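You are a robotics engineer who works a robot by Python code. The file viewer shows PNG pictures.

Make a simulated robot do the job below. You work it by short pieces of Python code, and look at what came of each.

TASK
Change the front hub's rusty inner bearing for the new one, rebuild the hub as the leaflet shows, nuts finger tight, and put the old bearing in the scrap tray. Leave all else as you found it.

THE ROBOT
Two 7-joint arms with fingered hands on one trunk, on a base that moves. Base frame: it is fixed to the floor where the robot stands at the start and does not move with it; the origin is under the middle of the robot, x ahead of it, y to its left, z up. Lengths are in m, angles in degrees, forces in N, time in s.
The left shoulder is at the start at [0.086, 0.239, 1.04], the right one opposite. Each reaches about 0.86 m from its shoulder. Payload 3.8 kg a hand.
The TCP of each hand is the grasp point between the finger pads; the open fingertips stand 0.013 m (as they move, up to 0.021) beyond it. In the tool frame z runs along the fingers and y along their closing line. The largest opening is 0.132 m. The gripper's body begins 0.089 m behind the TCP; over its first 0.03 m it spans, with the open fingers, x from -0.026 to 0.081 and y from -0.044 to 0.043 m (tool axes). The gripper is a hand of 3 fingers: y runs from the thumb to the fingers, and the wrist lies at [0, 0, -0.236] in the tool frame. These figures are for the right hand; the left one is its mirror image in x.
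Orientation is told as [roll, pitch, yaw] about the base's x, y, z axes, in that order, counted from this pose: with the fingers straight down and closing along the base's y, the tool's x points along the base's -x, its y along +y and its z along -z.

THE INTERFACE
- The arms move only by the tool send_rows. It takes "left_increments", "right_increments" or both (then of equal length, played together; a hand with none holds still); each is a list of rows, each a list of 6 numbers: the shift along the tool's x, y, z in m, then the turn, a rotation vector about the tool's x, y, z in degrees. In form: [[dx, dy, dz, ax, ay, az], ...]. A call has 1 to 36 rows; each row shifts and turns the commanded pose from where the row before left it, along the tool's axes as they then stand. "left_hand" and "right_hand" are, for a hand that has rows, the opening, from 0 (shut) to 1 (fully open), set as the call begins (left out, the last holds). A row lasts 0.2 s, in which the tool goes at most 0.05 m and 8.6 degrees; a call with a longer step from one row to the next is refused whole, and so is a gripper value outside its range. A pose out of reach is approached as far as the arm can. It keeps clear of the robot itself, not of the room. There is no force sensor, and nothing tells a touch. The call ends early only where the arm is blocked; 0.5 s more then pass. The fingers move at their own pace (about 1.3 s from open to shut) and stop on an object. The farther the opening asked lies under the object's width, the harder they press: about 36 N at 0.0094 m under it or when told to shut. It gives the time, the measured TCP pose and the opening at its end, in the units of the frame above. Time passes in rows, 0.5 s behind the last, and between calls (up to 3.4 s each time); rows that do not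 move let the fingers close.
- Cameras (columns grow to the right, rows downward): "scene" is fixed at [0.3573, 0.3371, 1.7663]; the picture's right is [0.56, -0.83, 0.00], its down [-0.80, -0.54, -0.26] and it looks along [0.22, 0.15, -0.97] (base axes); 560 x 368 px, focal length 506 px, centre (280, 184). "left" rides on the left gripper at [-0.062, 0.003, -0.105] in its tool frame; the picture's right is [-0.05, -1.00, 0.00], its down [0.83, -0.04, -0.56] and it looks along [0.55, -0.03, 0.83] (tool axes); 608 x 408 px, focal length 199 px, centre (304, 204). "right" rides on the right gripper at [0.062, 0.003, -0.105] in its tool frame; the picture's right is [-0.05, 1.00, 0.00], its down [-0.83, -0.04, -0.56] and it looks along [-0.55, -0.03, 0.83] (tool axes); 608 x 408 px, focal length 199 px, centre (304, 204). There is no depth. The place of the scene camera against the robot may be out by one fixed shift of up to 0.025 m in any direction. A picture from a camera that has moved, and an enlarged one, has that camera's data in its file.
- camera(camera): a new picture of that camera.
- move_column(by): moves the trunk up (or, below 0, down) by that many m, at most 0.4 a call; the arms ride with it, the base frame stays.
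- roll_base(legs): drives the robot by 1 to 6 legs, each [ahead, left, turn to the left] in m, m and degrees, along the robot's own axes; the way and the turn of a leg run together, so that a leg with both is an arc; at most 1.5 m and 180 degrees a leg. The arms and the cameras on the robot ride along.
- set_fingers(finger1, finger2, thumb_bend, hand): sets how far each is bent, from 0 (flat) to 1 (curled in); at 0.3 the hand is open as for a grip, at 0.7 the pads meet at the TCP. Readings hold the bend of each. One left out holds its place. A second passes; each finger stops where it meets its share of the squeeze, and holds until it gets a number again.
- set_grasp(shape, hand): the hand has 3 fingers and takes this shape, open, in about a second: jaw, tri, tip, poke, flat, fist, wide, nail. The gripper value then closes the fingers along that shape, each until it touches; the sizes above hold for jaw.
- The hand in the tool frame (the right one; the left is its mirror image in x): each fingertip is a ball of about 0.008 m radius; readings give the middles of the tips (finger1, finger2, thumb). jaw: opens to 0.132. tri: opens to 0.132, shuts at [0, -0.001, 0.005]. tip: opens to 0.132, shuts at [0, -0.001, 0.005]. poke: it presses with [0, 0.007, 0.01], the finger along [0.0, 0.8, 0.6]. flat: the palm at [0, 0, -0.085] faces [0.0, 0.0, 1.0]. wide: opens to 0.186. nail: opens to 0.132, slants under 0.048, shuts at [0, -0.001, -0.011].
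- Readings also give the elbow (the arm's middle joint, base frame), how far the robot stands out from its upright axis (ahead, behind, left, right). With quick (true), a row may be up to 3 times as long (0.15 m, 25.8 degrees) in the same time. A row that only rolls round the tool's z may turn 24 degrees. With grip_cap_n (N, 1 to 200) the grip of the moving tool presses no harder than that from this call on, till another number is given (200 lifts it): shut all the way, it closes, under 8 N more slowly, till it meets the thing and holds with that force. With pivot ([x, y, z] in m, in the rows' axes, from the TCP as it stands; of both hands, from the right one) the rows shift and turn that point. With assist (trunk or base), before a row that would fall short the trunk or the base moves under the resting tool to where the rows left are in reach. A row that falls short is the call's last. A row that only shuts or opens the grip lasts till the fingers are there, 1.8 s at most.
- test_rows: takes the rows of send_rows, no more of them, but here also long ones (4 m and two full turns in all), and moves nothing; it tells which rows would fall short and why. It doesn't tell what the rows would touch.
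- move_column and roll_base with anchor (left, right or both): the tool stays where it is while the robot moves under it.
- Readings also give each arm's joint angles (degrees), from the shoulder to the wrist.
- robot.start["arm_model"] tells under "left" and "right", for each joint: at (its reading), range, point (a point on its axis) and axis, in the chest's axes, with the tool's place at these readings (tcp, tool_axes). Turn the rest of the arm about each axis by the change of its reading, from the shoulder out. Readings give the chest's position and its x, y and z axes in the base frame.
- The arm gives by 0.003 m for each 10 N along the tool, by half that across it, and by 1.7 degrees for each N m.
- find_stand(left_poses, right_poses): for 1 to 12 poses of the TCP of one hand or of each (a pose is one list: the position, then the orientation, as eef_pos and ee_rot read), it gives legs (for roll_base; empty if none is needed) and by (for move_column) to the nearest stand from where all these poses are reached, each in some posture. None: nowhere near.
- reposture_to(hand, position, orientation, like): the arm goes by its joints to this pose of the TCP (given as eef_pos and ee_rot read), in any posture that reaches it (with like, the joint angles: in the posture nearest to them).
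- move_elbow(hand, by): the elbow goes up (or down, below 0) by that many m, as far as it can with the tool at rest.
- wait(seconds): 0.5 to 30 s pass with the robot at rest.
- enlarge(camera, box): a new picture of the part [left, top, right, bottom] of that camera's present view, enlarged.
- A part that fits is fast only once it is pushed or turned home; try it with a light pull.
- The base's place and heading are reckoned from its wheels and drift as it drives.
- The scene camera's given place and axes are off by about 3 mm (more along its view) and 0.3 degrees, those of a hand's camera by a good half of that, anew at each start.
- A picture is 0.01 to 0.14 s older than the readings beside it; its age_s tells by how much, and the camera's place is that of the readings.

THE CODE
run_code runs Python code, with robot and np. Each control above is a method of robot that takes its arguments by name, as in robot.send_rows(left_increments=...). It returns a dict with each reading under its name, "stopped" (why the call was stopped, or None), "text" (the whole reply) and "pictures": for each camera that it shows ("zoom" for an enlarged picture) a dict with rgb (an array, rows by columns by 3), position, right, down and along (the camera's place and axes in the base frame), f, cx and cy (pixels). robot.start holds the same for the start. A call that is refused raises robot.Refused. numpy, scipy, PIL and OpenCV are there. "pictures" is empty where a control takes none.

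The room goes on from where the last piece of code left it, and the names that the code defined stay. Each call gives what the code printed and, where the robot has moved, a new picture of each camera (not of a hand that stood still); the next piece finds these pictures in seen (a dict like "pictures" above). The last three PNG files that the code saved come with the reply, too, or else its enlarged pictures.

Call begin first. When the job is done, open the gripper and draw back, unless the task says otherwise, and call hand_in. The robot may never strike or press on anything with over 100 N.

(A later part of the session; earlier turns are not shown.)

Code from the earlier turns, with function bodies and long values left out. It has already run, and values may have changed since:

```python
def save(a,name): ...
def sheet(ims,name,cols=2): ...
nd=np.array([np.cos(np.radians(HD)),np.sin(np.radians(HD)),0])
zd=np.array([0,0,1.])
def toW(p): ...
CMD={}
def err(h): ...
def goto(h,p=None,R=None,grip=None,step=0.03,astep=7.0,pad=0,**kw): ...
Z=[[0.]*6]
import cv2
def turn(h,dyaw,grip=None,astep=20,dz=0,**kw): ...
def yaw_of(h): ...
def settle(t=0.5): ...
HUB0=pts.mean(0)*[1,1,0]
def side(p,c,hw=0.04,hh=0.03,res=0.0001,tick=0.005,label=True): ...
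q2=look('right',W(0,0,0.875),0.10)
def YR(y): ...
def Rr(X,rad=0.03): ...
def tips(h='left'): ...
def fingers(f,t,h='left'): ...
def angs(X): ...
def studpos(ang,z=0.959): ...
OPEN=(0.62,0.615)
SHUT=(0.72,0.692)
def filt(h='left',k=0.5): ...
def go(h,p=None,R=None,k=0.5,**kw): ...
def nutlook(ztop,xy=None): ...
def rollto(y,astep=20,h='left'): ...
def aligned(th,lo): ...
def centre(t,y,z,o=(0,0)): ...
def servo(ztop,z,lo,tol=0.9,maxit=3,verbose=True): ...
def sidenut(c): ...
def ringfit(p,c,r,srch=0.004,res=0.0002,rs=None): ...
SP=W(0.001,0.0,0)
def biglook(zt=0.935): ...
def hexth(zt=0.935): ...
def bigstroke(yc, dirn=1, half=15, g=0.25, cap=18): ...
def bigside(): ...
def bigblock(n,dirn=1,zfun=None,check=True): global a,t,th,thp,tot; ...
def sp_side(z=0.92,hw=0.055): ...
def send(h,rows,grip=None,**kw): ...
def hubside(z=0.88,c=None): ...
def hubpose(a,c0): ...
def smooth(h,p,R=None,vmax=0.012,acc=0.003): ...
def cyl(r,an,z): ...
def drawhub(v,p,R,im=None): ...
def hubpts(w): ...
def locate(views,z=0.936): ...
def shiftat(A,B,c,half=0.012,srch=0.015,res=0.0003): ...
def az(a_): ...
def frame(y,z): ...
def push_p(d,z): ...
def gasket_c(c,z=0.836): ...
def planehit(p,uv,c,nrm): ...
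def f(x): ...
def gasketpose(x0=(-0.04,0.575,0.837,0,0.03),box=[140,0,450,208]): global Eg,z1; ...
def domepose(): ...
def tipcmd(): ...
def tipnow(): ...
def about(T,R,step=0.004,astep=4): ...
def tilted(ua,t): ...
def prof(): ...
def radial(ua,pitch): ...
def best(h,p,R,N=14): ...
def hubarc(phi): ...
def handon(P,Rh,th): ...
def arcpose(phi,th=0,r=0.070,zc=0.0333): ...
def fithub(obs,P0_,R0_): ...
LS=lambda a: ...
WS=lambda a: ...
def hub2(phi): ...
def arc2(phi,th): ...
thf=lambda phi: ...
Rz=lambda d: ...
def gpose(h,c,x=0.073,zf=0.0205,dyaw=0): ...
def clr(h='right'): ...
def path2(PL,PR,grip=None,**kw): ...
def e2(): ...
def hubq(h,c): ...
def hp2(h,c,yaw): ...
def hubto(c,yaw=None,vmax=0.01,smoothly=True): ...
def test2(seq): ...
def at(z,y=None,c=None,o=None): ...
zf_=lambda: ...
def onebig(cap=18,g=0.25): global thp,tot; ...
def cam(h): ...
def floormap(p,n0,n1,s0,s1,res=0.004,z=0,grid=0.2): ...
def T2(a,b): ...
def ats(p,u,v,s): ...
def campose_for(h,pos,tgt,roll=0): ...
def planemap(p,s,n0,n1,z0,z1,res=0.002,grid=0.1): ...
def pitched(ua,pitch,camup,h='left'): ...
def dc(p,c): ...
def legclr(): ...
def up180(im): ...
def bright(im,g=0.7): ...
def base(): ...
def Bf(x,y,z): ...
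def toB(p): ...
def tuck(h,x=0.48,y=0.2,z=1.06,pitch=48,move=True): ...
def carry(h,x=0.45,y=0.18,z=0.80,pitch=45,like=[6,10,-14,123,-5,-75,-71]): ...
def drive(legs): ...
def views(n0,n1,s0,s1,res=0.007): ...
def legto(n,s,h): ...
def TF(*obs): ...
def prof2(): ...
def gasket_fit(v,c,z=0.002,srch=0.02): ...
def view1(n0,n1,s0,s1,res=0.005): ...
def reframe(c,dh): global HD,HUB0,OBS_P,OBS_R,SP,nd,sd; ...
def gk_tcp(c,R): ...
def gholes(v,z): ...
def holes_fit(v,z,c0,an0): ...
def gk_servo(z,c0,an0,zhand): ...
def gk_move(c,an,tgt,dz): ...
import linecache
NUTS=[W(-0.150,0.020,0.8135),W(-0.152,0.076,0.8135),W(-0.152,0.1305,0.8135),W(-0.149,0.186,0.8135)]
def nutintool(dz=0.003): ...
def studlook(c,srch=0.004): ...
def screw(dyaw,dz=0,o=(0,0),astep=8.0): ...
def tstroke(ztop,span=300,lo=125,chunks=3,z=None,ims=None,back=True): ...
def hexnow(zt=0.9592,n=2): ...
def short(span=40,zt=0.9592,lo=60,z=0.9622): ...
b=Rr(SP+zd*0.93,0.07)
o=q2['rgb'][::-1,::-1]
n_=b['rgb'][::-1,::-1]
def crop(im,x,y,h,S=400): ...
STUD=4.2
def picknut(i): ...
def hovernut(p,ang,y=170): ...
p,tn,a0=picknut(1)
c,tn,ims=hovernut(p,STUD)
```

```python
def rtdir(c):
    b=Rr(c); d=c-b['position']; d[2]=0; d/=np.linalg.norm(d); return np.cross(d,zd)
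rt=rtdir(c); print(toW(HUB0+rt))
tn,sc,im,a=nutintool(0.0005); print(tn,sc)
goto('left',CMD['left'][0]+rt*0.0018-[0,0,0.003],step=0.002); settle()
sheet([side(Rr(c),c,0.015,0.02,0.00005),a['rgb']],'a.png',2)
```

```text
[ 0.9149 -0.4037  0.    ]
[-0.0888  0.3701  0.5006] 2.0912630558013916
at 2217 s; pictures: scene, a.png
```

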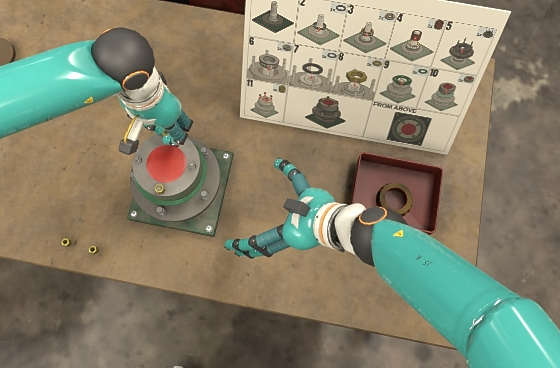

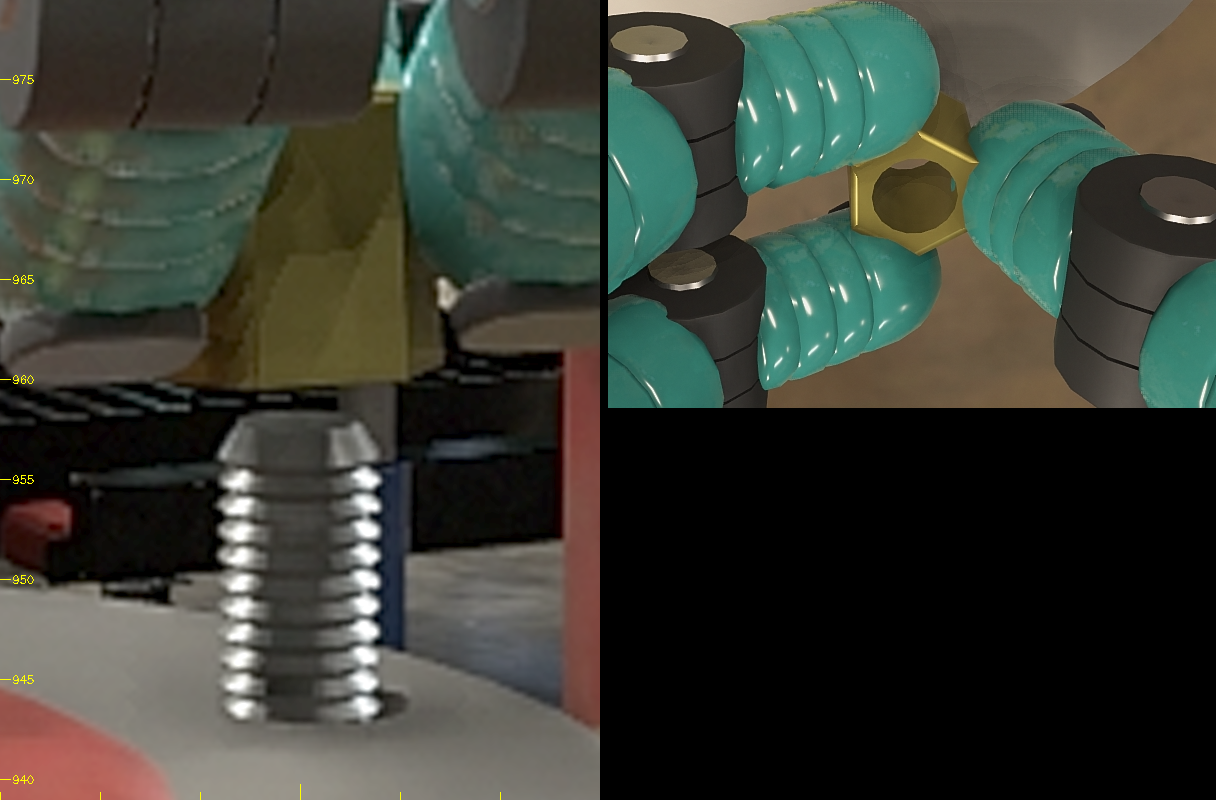

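```python
goto('left',CMD['left'][0]+0.0005*np.cross(zd,rt))
def lowernut(c,zs):
    ims=[]; p=CMD['left'][0].copy()
    for z in zs:
        goto('left',[p[0],p[1],z],step=0.0015); print(z,err('left')[0].round(1),tips()[:,1],tips()[:,2])
        ims.append(side(Rr(c),c,0.015,0.02))
        if err('left')[0][2]>2.8: break
    return ims
sheet(lowernut(c,(0.973,0.970,0.967,0.9645)),'a.png',4)
```

```text
0.973 [-0.5  1.2  0.7] [  6.2   4.7 -13.1] [2.6 3.5 4.1]
0.97 [ 0.2  0.6 -0.2] [  6.2   3.7 -13.1] [2.6 4.1 4.1]
0.967 [0.1 0.9 0.7] [  6.2   3.7 -13.1] [2.6 4.1 4.1]
0.9645 [0.  0.4 0.1] [  6.2   3.7 -13.1] [2.6 4.1 4.1]
at 2220 s; pictures: scene, left, a.png
```

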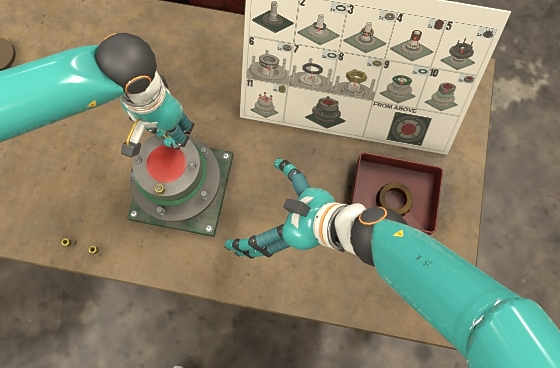

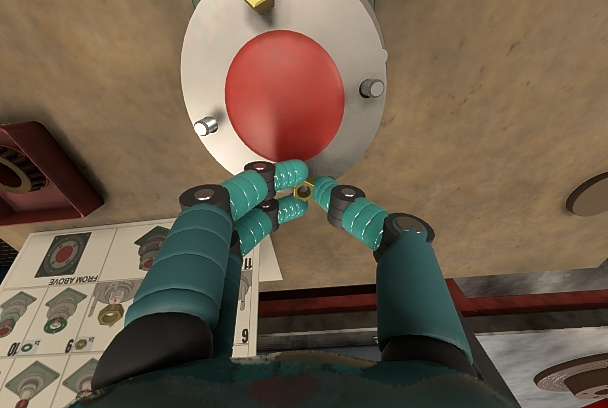

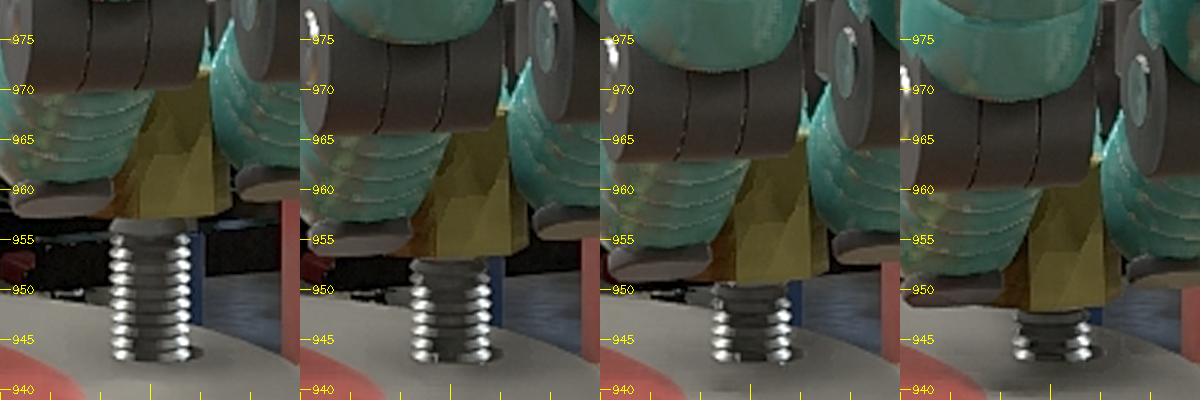

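```python
goto('left',CMD['left'][0]-[0,0,0.001])
fingers(0.67,0.655); fingers(*OPEN); filt(k=0.3)
def firststroke(c):
    X,th,a=servo(0.9628,0.9658,125,tol=0.7,maxit=3); ims=[sidenut(c)]
    fingers(*SHUT); print(tips()[:,1]); goto('left',CMD['left'][0]-[0,0,0.0008]); y0=yaw_of('left')
    for k in range(3):
        turn('left',-100,astep=12,dz=-0.00035); print(round(yaw_of('left')),err('left')[0].round(1),tips()[:,1]); ims.append(sidenut(c))
        if min(tips()[:2,1])<0: break
    return X,y0-yaw_of('left'),ims
X,d,ims=firststroke(c); sheet(ims,'a.png',4)
```

```text
t [0.9 1.8 1.4] th 22.0 sc 2.8 (5.28, 47.7) yaw 170 -> 170
   t [-0.3 -0.5  2.1] th 22.0 sc 2.9 (6.73, 46.8) yaw 170 -> 170
[  7.6   5.5 -11.4]
70 [ 0.2 -0.4 -0.9] [  6.3   6.7 -11.4]
-30 [-0.7 -1.1  0.8] [  6.3   5.2 -11.4]
-130 [-1.2  1.2  1.2] [  6.3   2.1 -11.4]
at 2233 s; pictures: scene, left, a.png
```

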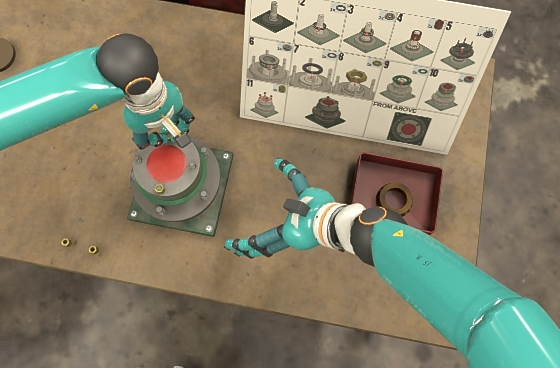

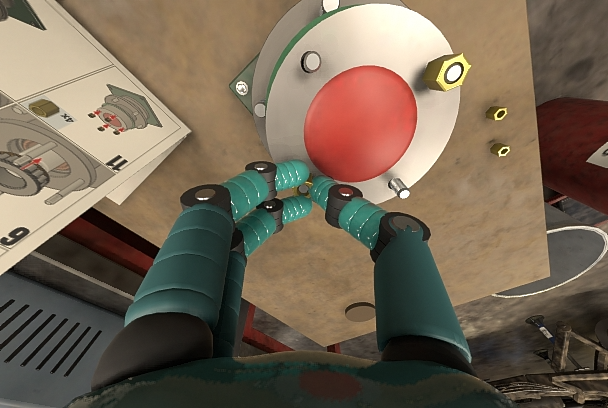

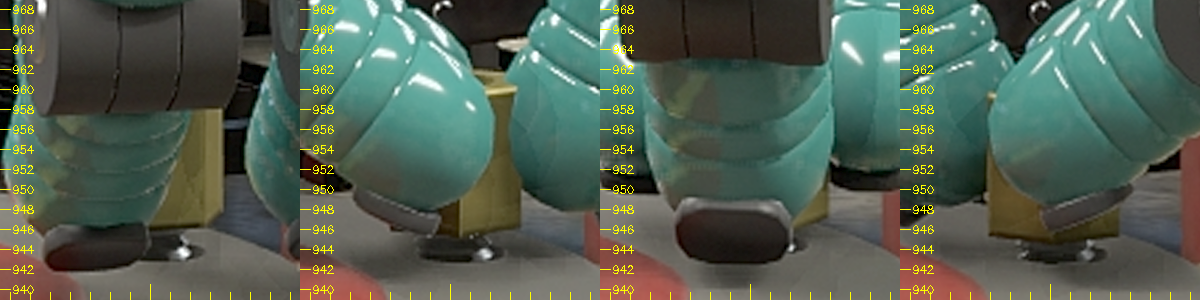

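```python
ims=[]; zt=0.9618
for k in range(3):
    X,th,d=tstroke(zt,span=210,lo=100,chunks=2,ims=ims,z=max(0.9622,zt+0.0016)); zt-=0.00125*d/360
fingers(*OPEN); rollto(40,23.9); filt(k=0.3); X,t,th,sc,im,a=nutlook(zt); print(t,th,sc,angs(X),zt)
ims.append(sidenut(X*[1,1,0]+[0,0,0.959])); ims.append(a['rgb'][54:354,154:454]); sheet(ims,'a.png',5)
```

```text
t [-0.1 -0.1  2.6] th 34.0 sc 3.5 (5.82, 46.7) yaw 130 -> 124
   t [0.8 0.8 1.7] th 34.0 sc 3.6 (5.29, 46.59) yaw 124 -> 124
   t [-0.1  0.3  1.5] th 34.0 sc 3.7 (6.49, 46.85) yaw 124 -> 124
  yaw 19 [  4.8   5.5 -12.6] [ 0.2 -0.1  0.4]
  yaw -86 [  4.9   0.7 -11.4] [0.9 0.1 0.1]
   t [-0.3 -0.2  1.7] th 20.0 sc 3.3 (5.75, 47.47) yaw 130 -> 110
   t [0.7 0.6 1.2] th 20.0 sc 3.6 (5.47, 47.04) yaw 110 -> 110
   t [0.6 0.4 1.5] th 20.0 sc 3.6 (5.37, 47.08) yaw 110 -> 110
  yaw 5 [ 17.6   5.2 -12.4] [ 0.2  0.1 -1.5]
  yaw -100 [ 17.6   3.7 -12.4] [-1.1  0.3  0. ]
   t [ 3.2 -0.5  1.3] th 40.0 sc 3.3 (2.91, 48.24) yaw 130 -> 130
   t [-0.1  0.1  1.3] th 38.0 sc 3.5 (3.91, 48.69) yaw 130 -> 130
  yaw 25 [  4.5   4.5 -12.3] [-1.4 -0.6 -1. ]
  yaw -80 [  4.5   4.5 -10.8] [ 0.1 -2.  -0.8]
[0.849  0.3062 2.2364] 10.0 3.3249781131744385 (3.24, 46.86) 0.9596125001948663
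at 2272 s; pictures: scene, left, a.png
```

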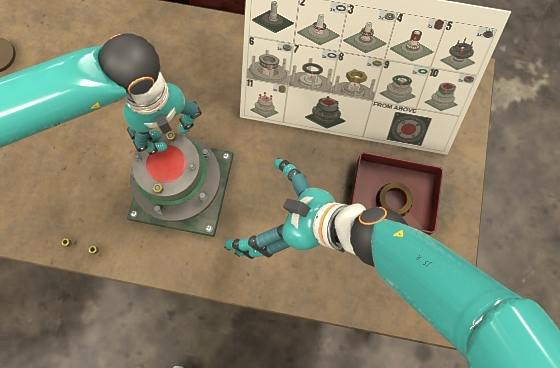

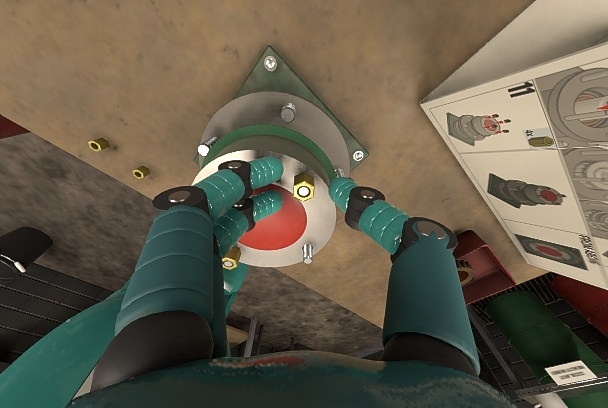

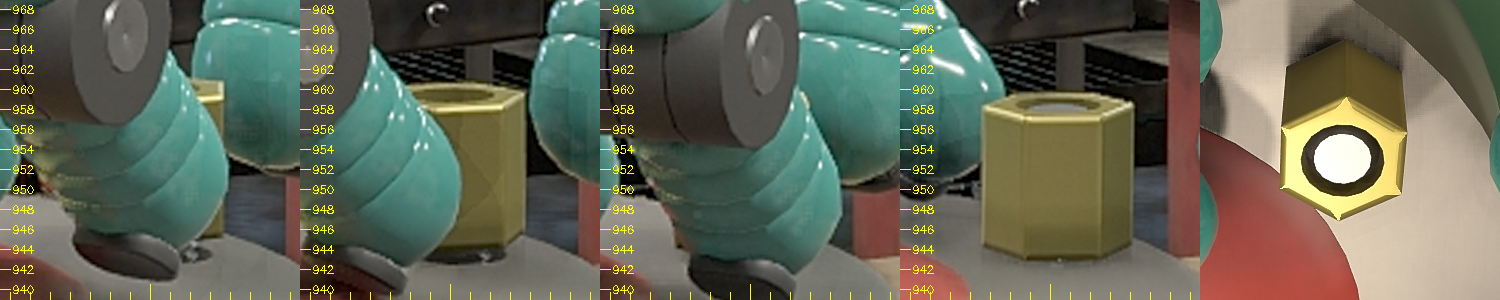

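```python
def finish(lo,nlong=2,z=0.9624):
    ims=[]
    go('left',[*CMD['left'][0][:2],0.965],k=0.3); rollto(lo+30,23.9); filt(k=0.3)
    for k in range(nlong):
        d,X,a=short(100,0.9596,lo,z)
        if abs(d-38)>12: break
    for k in range(10):
        d,X,a=short(40,0.9592,lo,z)
        if d<10: break
    send('left',Z,grip_cap_n=22)
    for k in range(4):
        d,X,a=short(lo=lo,z=z-0.0002)
        if d<5: break
    send('left',Z,grip_cap_n=12)
    go('left',[*CMD['left'][0][:2],0.99],step=0.008,k=0.3)
    X,t,th,sc,im,a=nutlook(0.959,X); print(th,angs(X))
    return X,[side(Rr(X),X-[0,0,0.005],0.015,0.015,0.00007,0.002),a['rgb']]
X,ims=finish(-35); sheet(ims,'a.png',2)
```

```text
hex 10.0 -> 40.0 turned 30.0 hub 0.4 [  7.9   7.4 -11.4] [  3.8   4.5 -11.4] [0.  0.1 0.4] sc 3.5
hex 40.0 -> 0.0 turned 40.0 hub -1.1 [  6.    6.8 -11.7] [  7.6   4.1 -12.5] [-2.  -1.8 -0.6] sc 3.3
hex 0.0 -> 16.0 turned 44.0 hub 0.9 [  6.3   5.3 -11.5] [  4.2  -2.7 -10.2] [ 0.  -0.8 -2.8] sc 3.0
hex 16.0 -> 40.0 turned 36.0 hub 1.3 [  4.7   5.2 -10.3] [  4.7   6.5 -10.5] [-0.9  0.1 -0.8] sc 3.2
hex 42.0 -> 40.0 turned 2.0 hub 1.4 [  7.4   6.7 -12.7] [ 3.8  2.1 -8.9] [-1.8 -2.7 -0.3] sc 2.8
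hex 40.0 -> 28.0 turned 12.0 hub 0.4 [  5.4   5.1 -11.7] [  1.4   3.2 -12. ] [ 0.1 -0.9  0.3] sc 3.2
hex 28.0 -> 22.0 turned 6.0 hub 0.0 [  4.1   5.1 -12.8] [  8.7   3.9 -12.8] [-3.4 -1.5  1.1] sc 3.1
hex 22.0 -> 22.0 turned 0.0 hub 2.6 [  5.1   3.7 -13.3] [  0.2   4.2 -13.5] [-0.3 -1.3 -0.4] sc 2.0
22.0 (4.11, 48.08)
at 2332 s; pictures: scene, left, a.png
```

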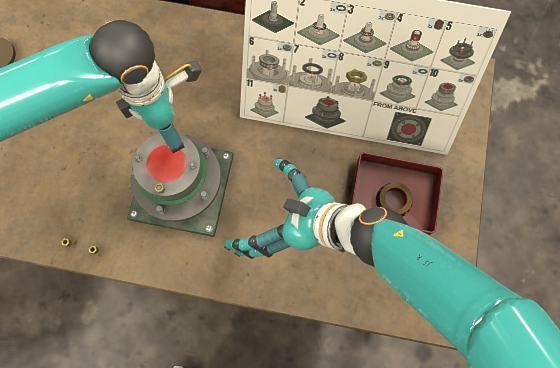

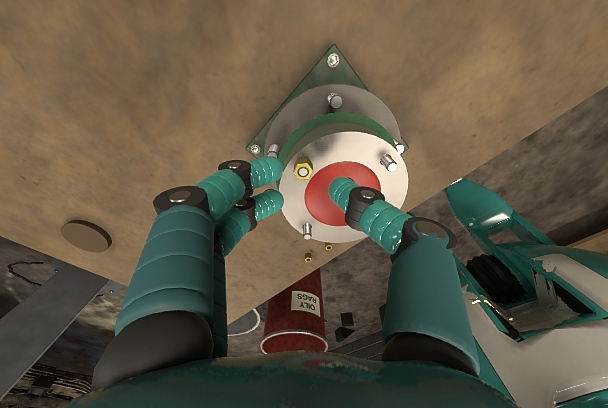

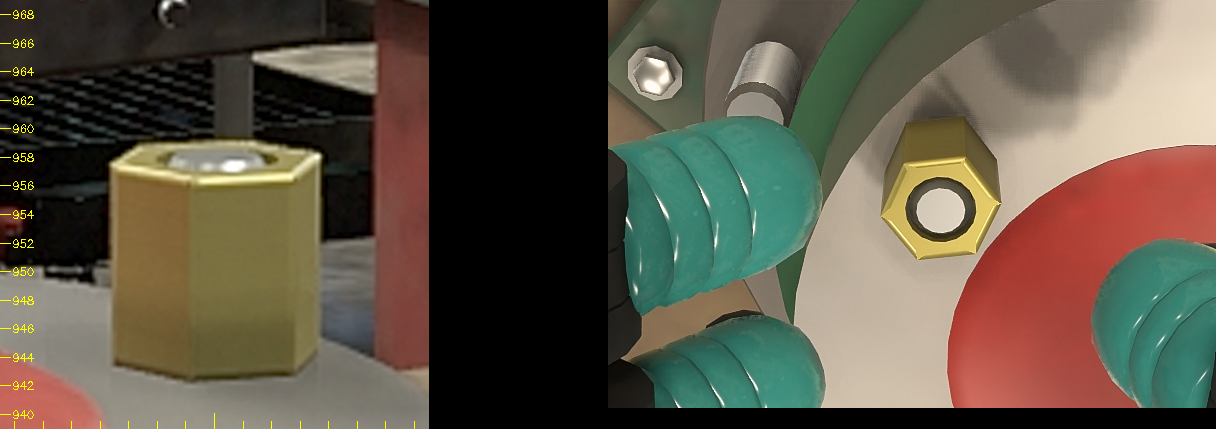

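```python
STUD=4.2
p,tn,a0=picknut(2)
c,tn,ims=hovernut(p,STUD-90)
sheet([a0['rgb'],ims[0],side(Rr(c),c,0.015,0.02,0.00005)],'a.png',3)
```

```text
[-0.1534  0.1304  0.8135] [ 0.2111 -0.2087 24.7591] 0.0 4.285135746002197
   t [-0.3  0.6 16. ] th 0.0 sc 4.2 (139.51, 200.54) yaw 90 -> 90
   t [0.7 1.4 2.3] th 0.0 sc 3.6 (139.81, 200.51) yaw 90 -> 90
   t [-0.3  1.   2.9] th 0.0 sc 3.6 (139.88, 201.17) yaw 90 -> 90
[-12.    5.8   2.9  12.1   5.2   3.6   0.2 -13.1   3.8] [ 0.2329  0.8543 -0.84  ]
in tool [1.2561 0.144  2.9978] 2.7654898166656494 [  5.8   5.2 -13.1]
nut [1.4016 0.2076 3.0074] 2.114851236343384
 stud [ 0.51 -1.27 76.62] 3.5 (-83.11, 45.15)
 stud [ 2.33  0.42 75.86] 3.4 (-82.58, 45.81)
 stud [ 2.32  0.39 75.86] 3.4 (-82.22, 45.95)
[-0.9473  0.3821  0.6   ]
at 2354 s; pictures: scene, left, a.png
```

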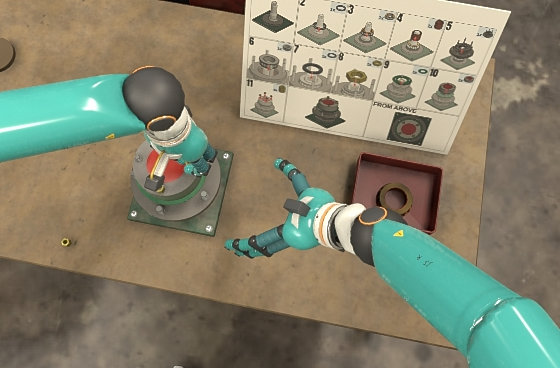

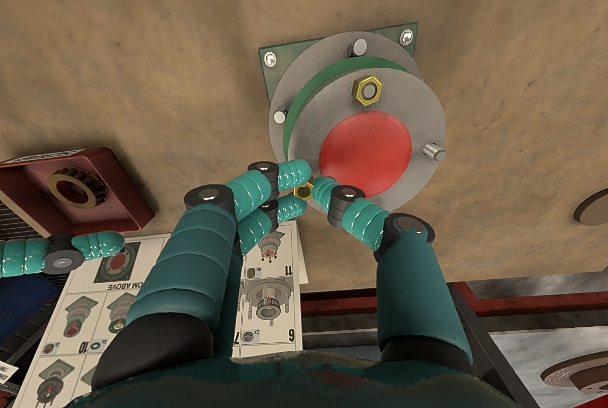

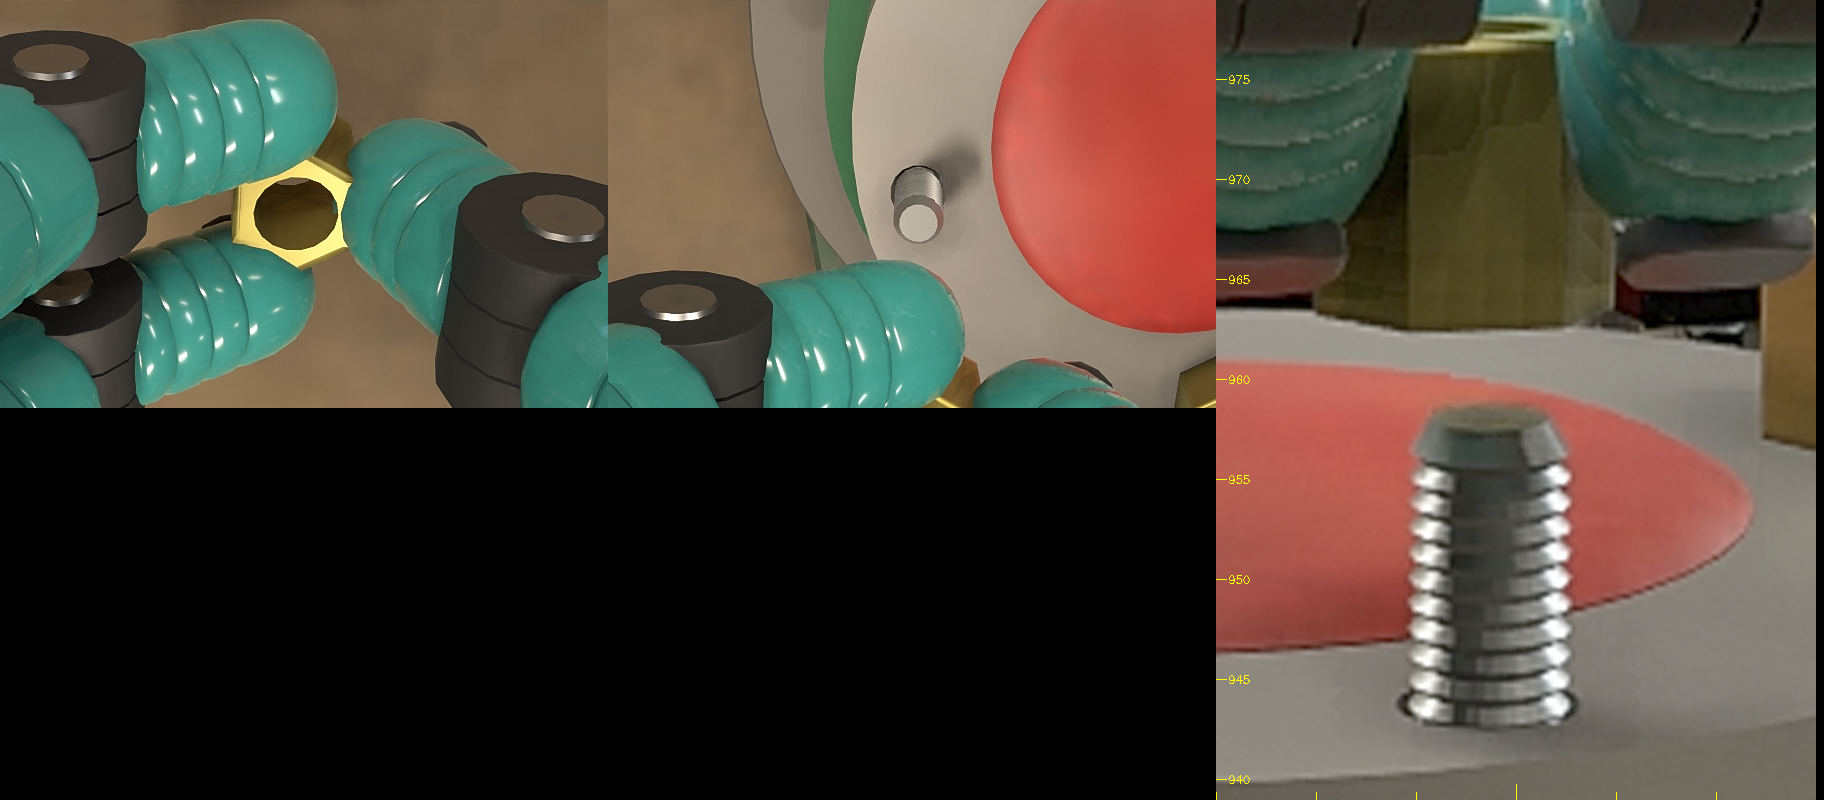

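```python
goto('left',CMD['left'][0]+nd*0.0014-[0,0,0.003],step=0.002); settle()
b0=side(Rr(c),c,0.015,0.02)
sheet([b0]+lowernut(c,(0.973,0.970,0.967,0.9645)),'a.png',5)
```

```text
0.973 [-1.   0.7 -0.1] [  4.1   5.2 -13.1] [3.2 3.6 3.8]
0.97 [-0.9 -0.1  0.4] [  4.1   5.2 -13.1] [3.2 3.6 3.8]
0.967 [-0.9  1.5  0.9] [  7.9   6.8 -11.2] [3.1 4.7 4.9]
0.9645 [-0.4  0.8 -0.1] [  7.5   3.9 -14. ] [2.4 3.2 5.1]
at 2359 s; pictures: scene, left, a.png
```

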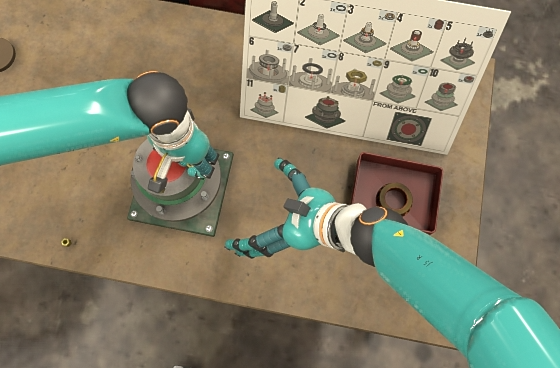

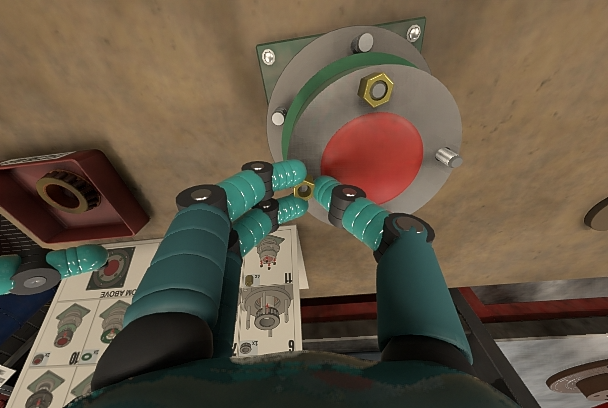

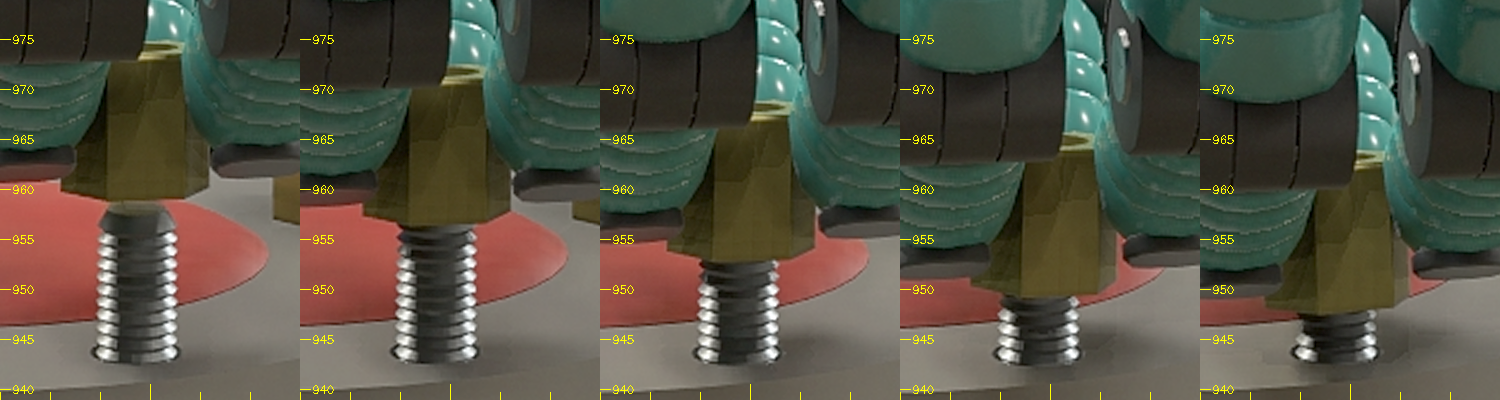

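```python
goto('left',CMD['left'][0]-[0,0,0.0008])
fingers(0.67,0.655); fingers(*OPEN); filt(k=0.3)
X,d,ims=firststroke(c); zt=0.9618
for k in range(3):
    X,th,d=tstroke(zt,span=200,lo=82,chunks=2,ims=ims,z=max(0.9624,zt+0.0018)); zt-=0.00125*d/360
fingers(*OPEN); rollto(90,23.9); filt(k=0.3); X,t,th,sc,im,a=nutlook(zt); print(t,th,sc,angs(X),zt)
ims.append(sidenut(X*[1,1,0]+[0,0,0.959])); ims.append(a['rgb'][54:354,154:454]); sheet(ims,'a.png',5)
```

```text
t [-0.2  1.5  1.9] th 20.0 sc 3.2 (-84.12, 46.8) yaw 170 -> 170
   t [-0.8 -0.3  3.2] th 20.0 sc 3.2 (-84.79, 45.26) yaw 170 -> 170
   t [ 0.7 -0.1  3.7] th 20.0 sc 3.0 (-84.31, 45.93) yaw 170 -> 170
[  6.9   7.6 -11.8]
70 [0.1 0.5 1.3] [  5.8   5.1 -11.8]
-30 [ 0.3 -0.5  1.3] [  5.8   5.1 -12. ]
-130 [-0.3  0.4  0.6] [  5.8   4.9 -12.5]
   t [0.4 0.5 3.3] th 24.0 sc 3.5 (-83.51, 46.1) yaw 112 -> 112
   t [-0.3 -0.6  2.2] th 24.0 sc 3.5 (-83.48, 45.7) yaw 112 -> 112
  yaw 12 [  6.4   5.4 -10.9] [-0.3 -0.5 -0.9]
  yaw -88 [  6.5   3.8 -13.4] [-0.8  0.7  0.5]
   t [-1.3 -0.7  2.4] th 8.0 sc 3.7 (-83.78, 45.37) yaw 112 -> 98
   t [0.  0.6 1.6] th 8.0 sc 3.6 (-83.74, 45.41) yaw 98 -> 98
  yaw -2 [  3.8   6.1 -13. ] [-0.4 -0.9  0.5]
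  yaw -102 [  3.8   6.1 -12.2] [-1.  -0.7  1.3]
   t [0.8 0.6 3. ] th 46.0 sc 3.6 (-83.7, 45.97) yaw 112 -> 136
   t [-0.2 -0.3  2.6] th 48.0 sc 3.7 (-82.68, 45.43) yaw 136 -> 136
  yaw 36 [  6.1   5.7 -11.6] [-0.5 -0.5  0.2]
  yaw -64 [  6.1   4.1 -11.6] [-2.3 -1.1 -0.4]
[-0.6448  0.0353  3.4471] 30.0 3.6453137397766113 (-83.28, 44.76) 0.9597166666562467
at 2403 s; pictures: scene, left, a.png
```

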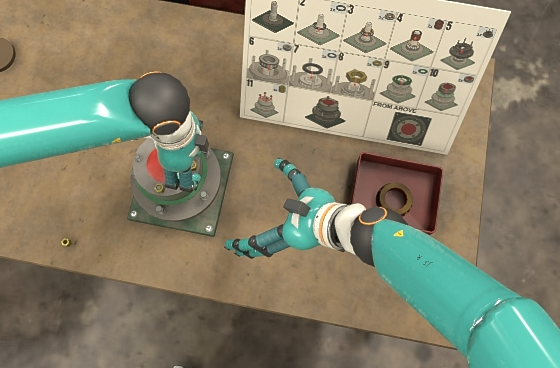

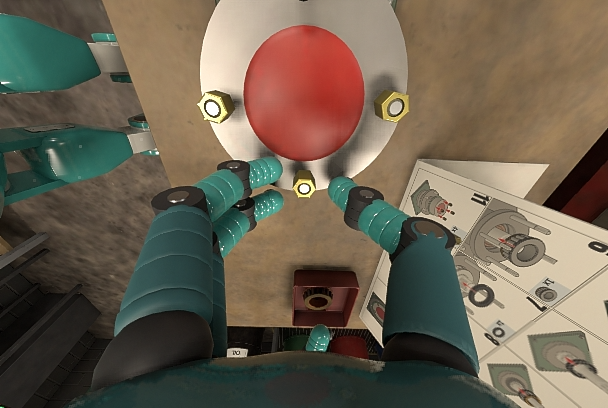

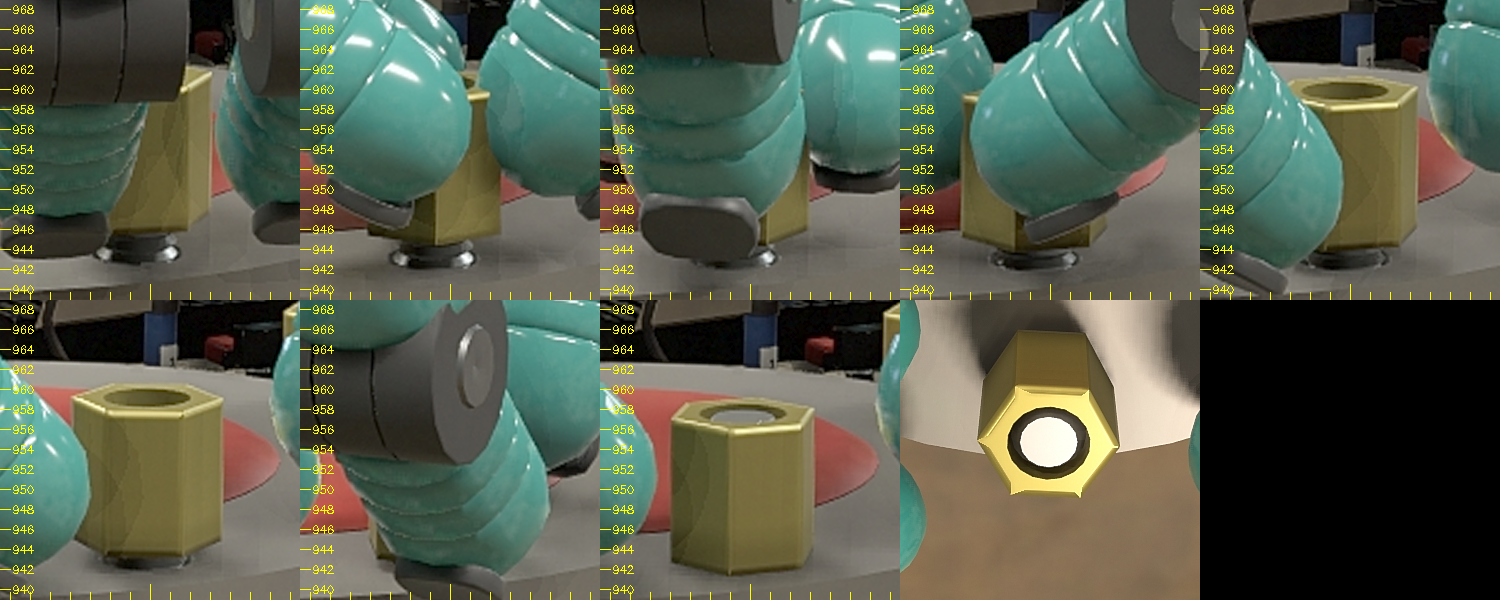

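```python
X,ims=finish(85,nlong=1); sheet(ims,'a.png',2)
```

```text
hex 30.0 -> 50.0 turned 40.0 hub -0.5 [  8.7   5.9 -11.9] [  4.8   3.7 -13.1] [-0.3 -0.2 -0.3] sc 4.0
hex 50.0 -> 16.0 turned 34.0 hub -0.8 [  5.8   6.3 -11.5] [  5.5   4.8 -11.6] [-0.1  0.4 -0.3] sc 3.3
hex 14.0 -> 38.0 turned 36.0 hub -0.9 [  6.3   6.8 -12.1] [  6.3   6.  -13. ] [-1.2  0.8 -0. ] sc 3.3
hex 38.0 -> 20.0 turned 18.0 hub 0.2 [  7.1   6.7 -12.2] [  7.1   0.7 -12.9] [ 0.7  0.2 -0.5] sc 2.9
hex 22.0 -> 14.0 turned 8.0 hub -0.4 [  6.5   7.2 -11.7] [  4.3   1.1 -11.7] [ 1.6 -0.8 -0.6] sc 3.3
hex 16.0 -> 6.0 turned 10.0 hub 0.1 [  4.6   5.3 -11.5] [  4.1   4.  -10.9] [1.1 0.8 0.1] sc 3.3
hex 8.0 -> 4.0 turned 4.0 hub -0.2 [  4.5   4.5 -12.6] [  7.2   2.4 -12.6] [ 1.1 -0.4  1.1] sc 3.3
2.0 (-87.2, 45.82)
at 2452 s; pictures: scene, left, a.png
```

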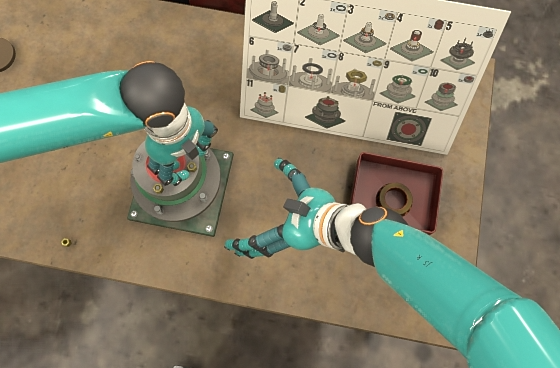

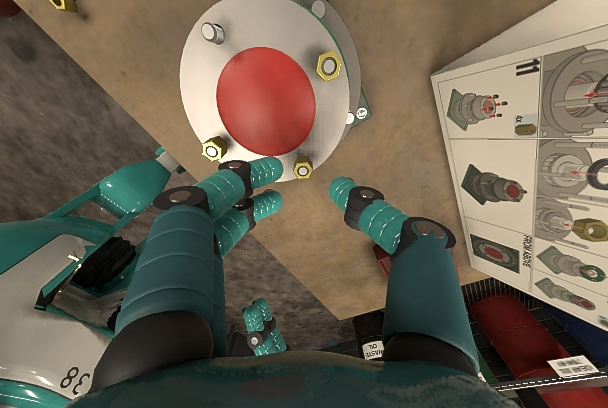

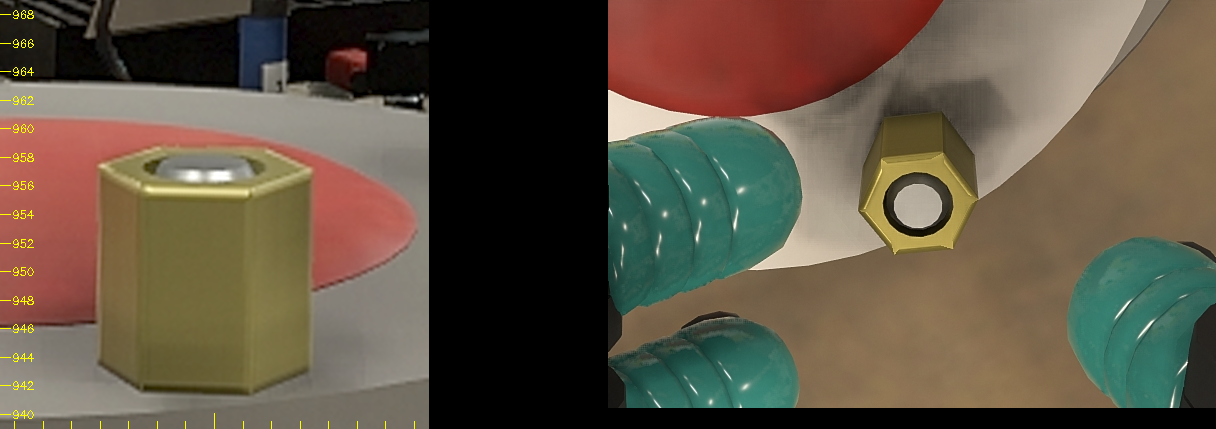

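```python
STUD=3.3
p,tn,a0=picknut(3)
c,tn,ims=hovernut(p,STUD+90)
sheet([a0['rgb'],ims[0],side(Rr(c),c,0.015,0.02,0.00005)],'a.png',3)
```

```text
[-0.1506  0.184   0.8135] [ 3.2959  1.8126 25.7382] 0.0 4.022900104522705
   t [-0.7 -0.  16.6] th 0.0 sc 4.3 (129.29, 237.96) yaw 90 -> 90
   t [-0.2 -0.9  3.8] th 0.0 sc 3.5 (129.08, 236.86) yaw 90 -> 90
   t [-0.2 -0.9  3.9] th 0.0 sc 3.6 (128.98, 236.71) yaw 90 -> 90
[-11.9   4.1   3.4  12.4   4.7   3.1   0.4 -13.    4.6] [-0.9066 -0.2855 -0.84  ]
in tool [ 1.3499 -0.0425  3.0003] 3.0981874465942383 [  4.1   4.7 -13. ]
nut [1.4876 0.1003 3.0049] 2.2735867500305176
 stud [-1.6  -1.73 74.47] 3.3 (95.3, 47.58)
 stud [ 0.91 -0.67 74.95] 3.1 (96.28, 48.46)
 stud [ 6.91  0.26 74.72] 3.2 (89.14, 46.78)
[ 0.1969  0.0763 -0.    ]
at 2474 s; pictures: scene, left, a.png
```

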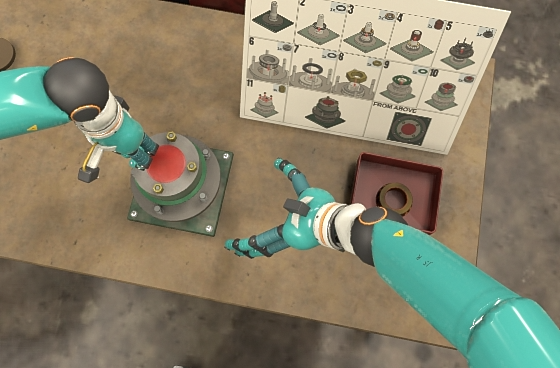

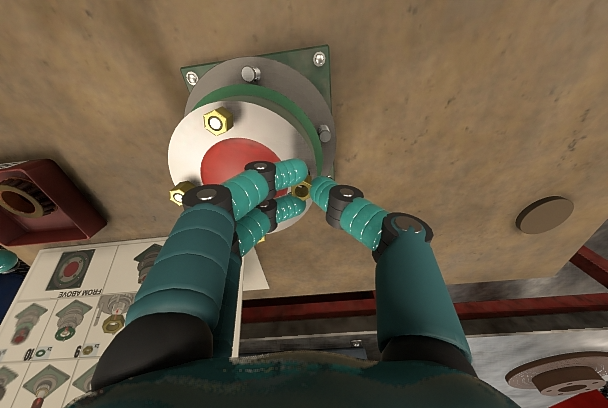

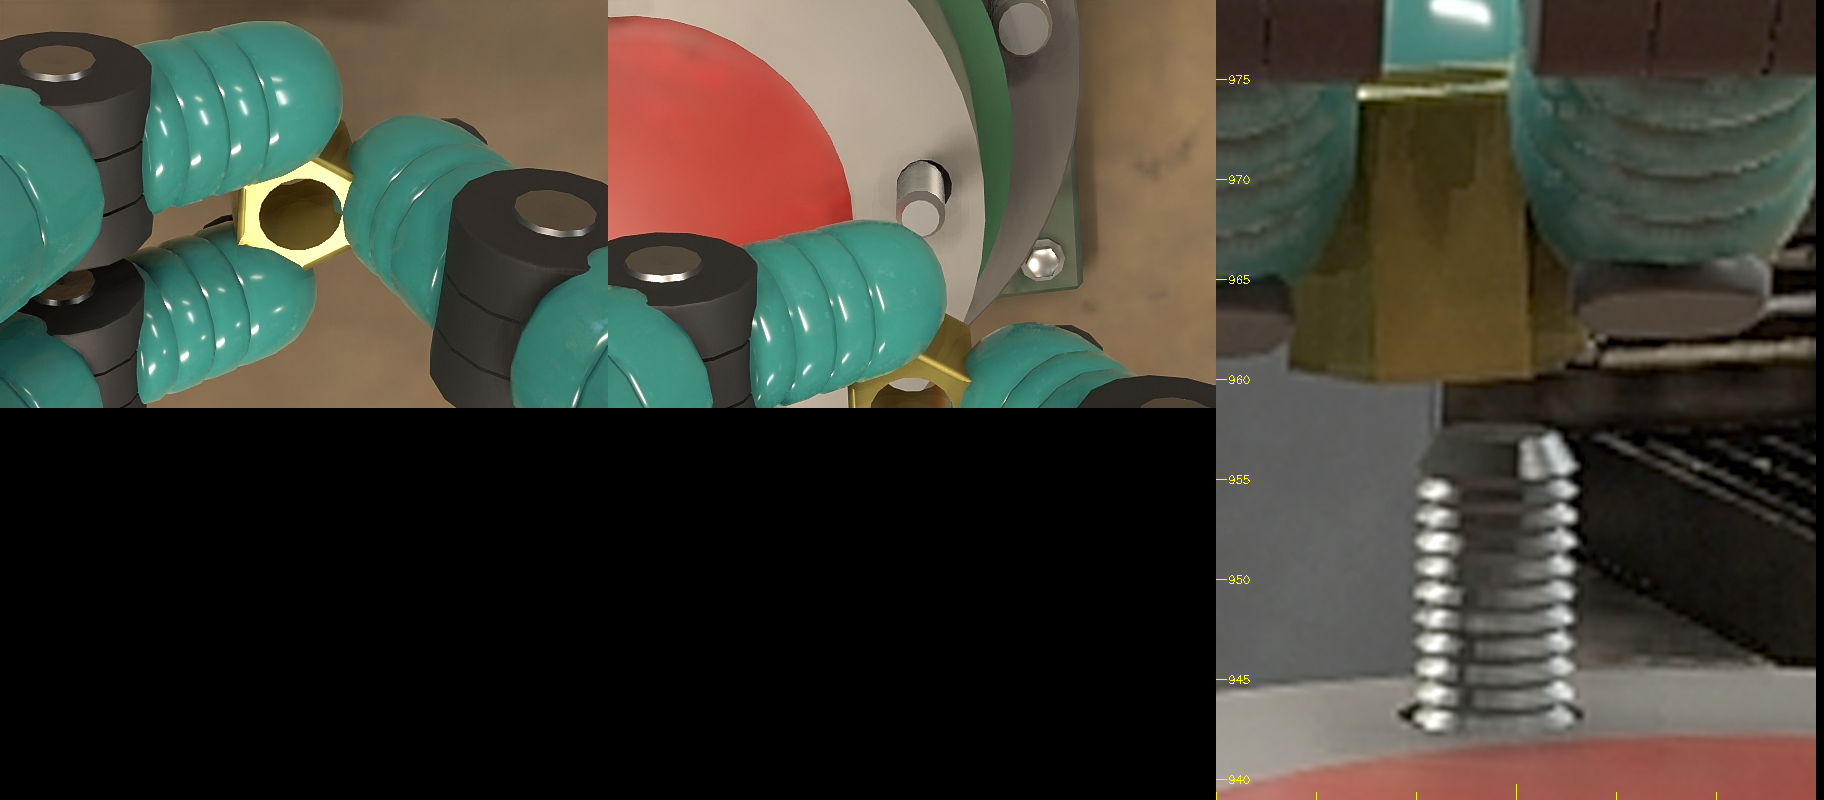

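```python
goto('left',CMD['left'][0]+nd*0.0029-[0,0,0.001],step=0.002); settle()
save(side(Rr(c),c,0.015,0.02,0.00005),'a.png')
```

```text
at 2475 s; pictures: scene, left, a.png
```

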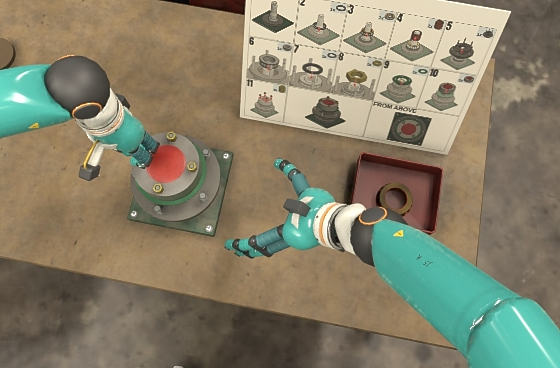

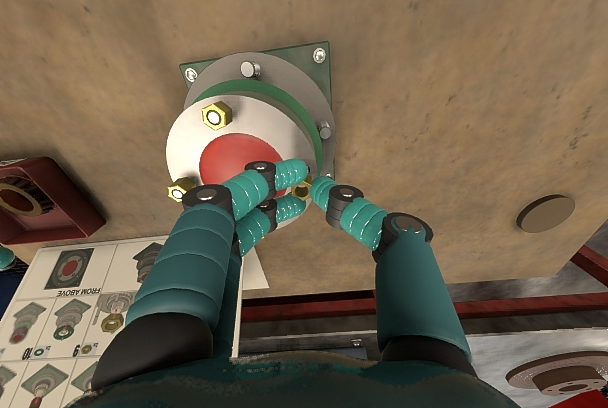

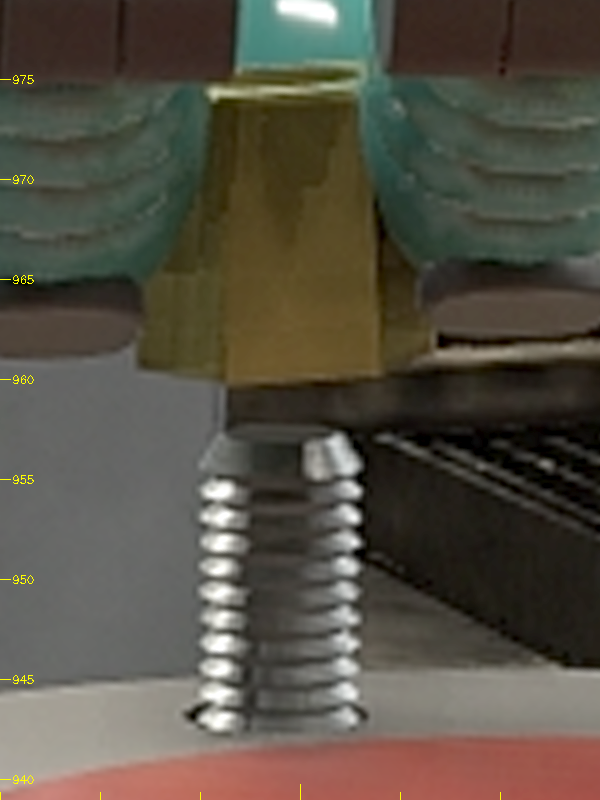

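```python
sheet(lowernut(c,(0.975,0.972,0.969,0.9665)),'a.png',4)
```

```text
0.975 [ 0.2  0.4 -1.2] [  6.8   6.4 -11.2] [4.4 2.4 4.5]
0.972 [ 0.3 -0.3 -0.1] [  5.8   6.4 -11.2] [4.2 2.4 4.5]
0.969 [ 1.6 -0.1 -2.3] [  5.8   6.4 -11.2] [4.2 2.4 4.5]
0.9665 [-0.7 -0.1 -1.2] [  5.8   6.4 -11.2] [4.2 2.4 4.5]
at 2478 s; pictures: scene, left, a.png
```

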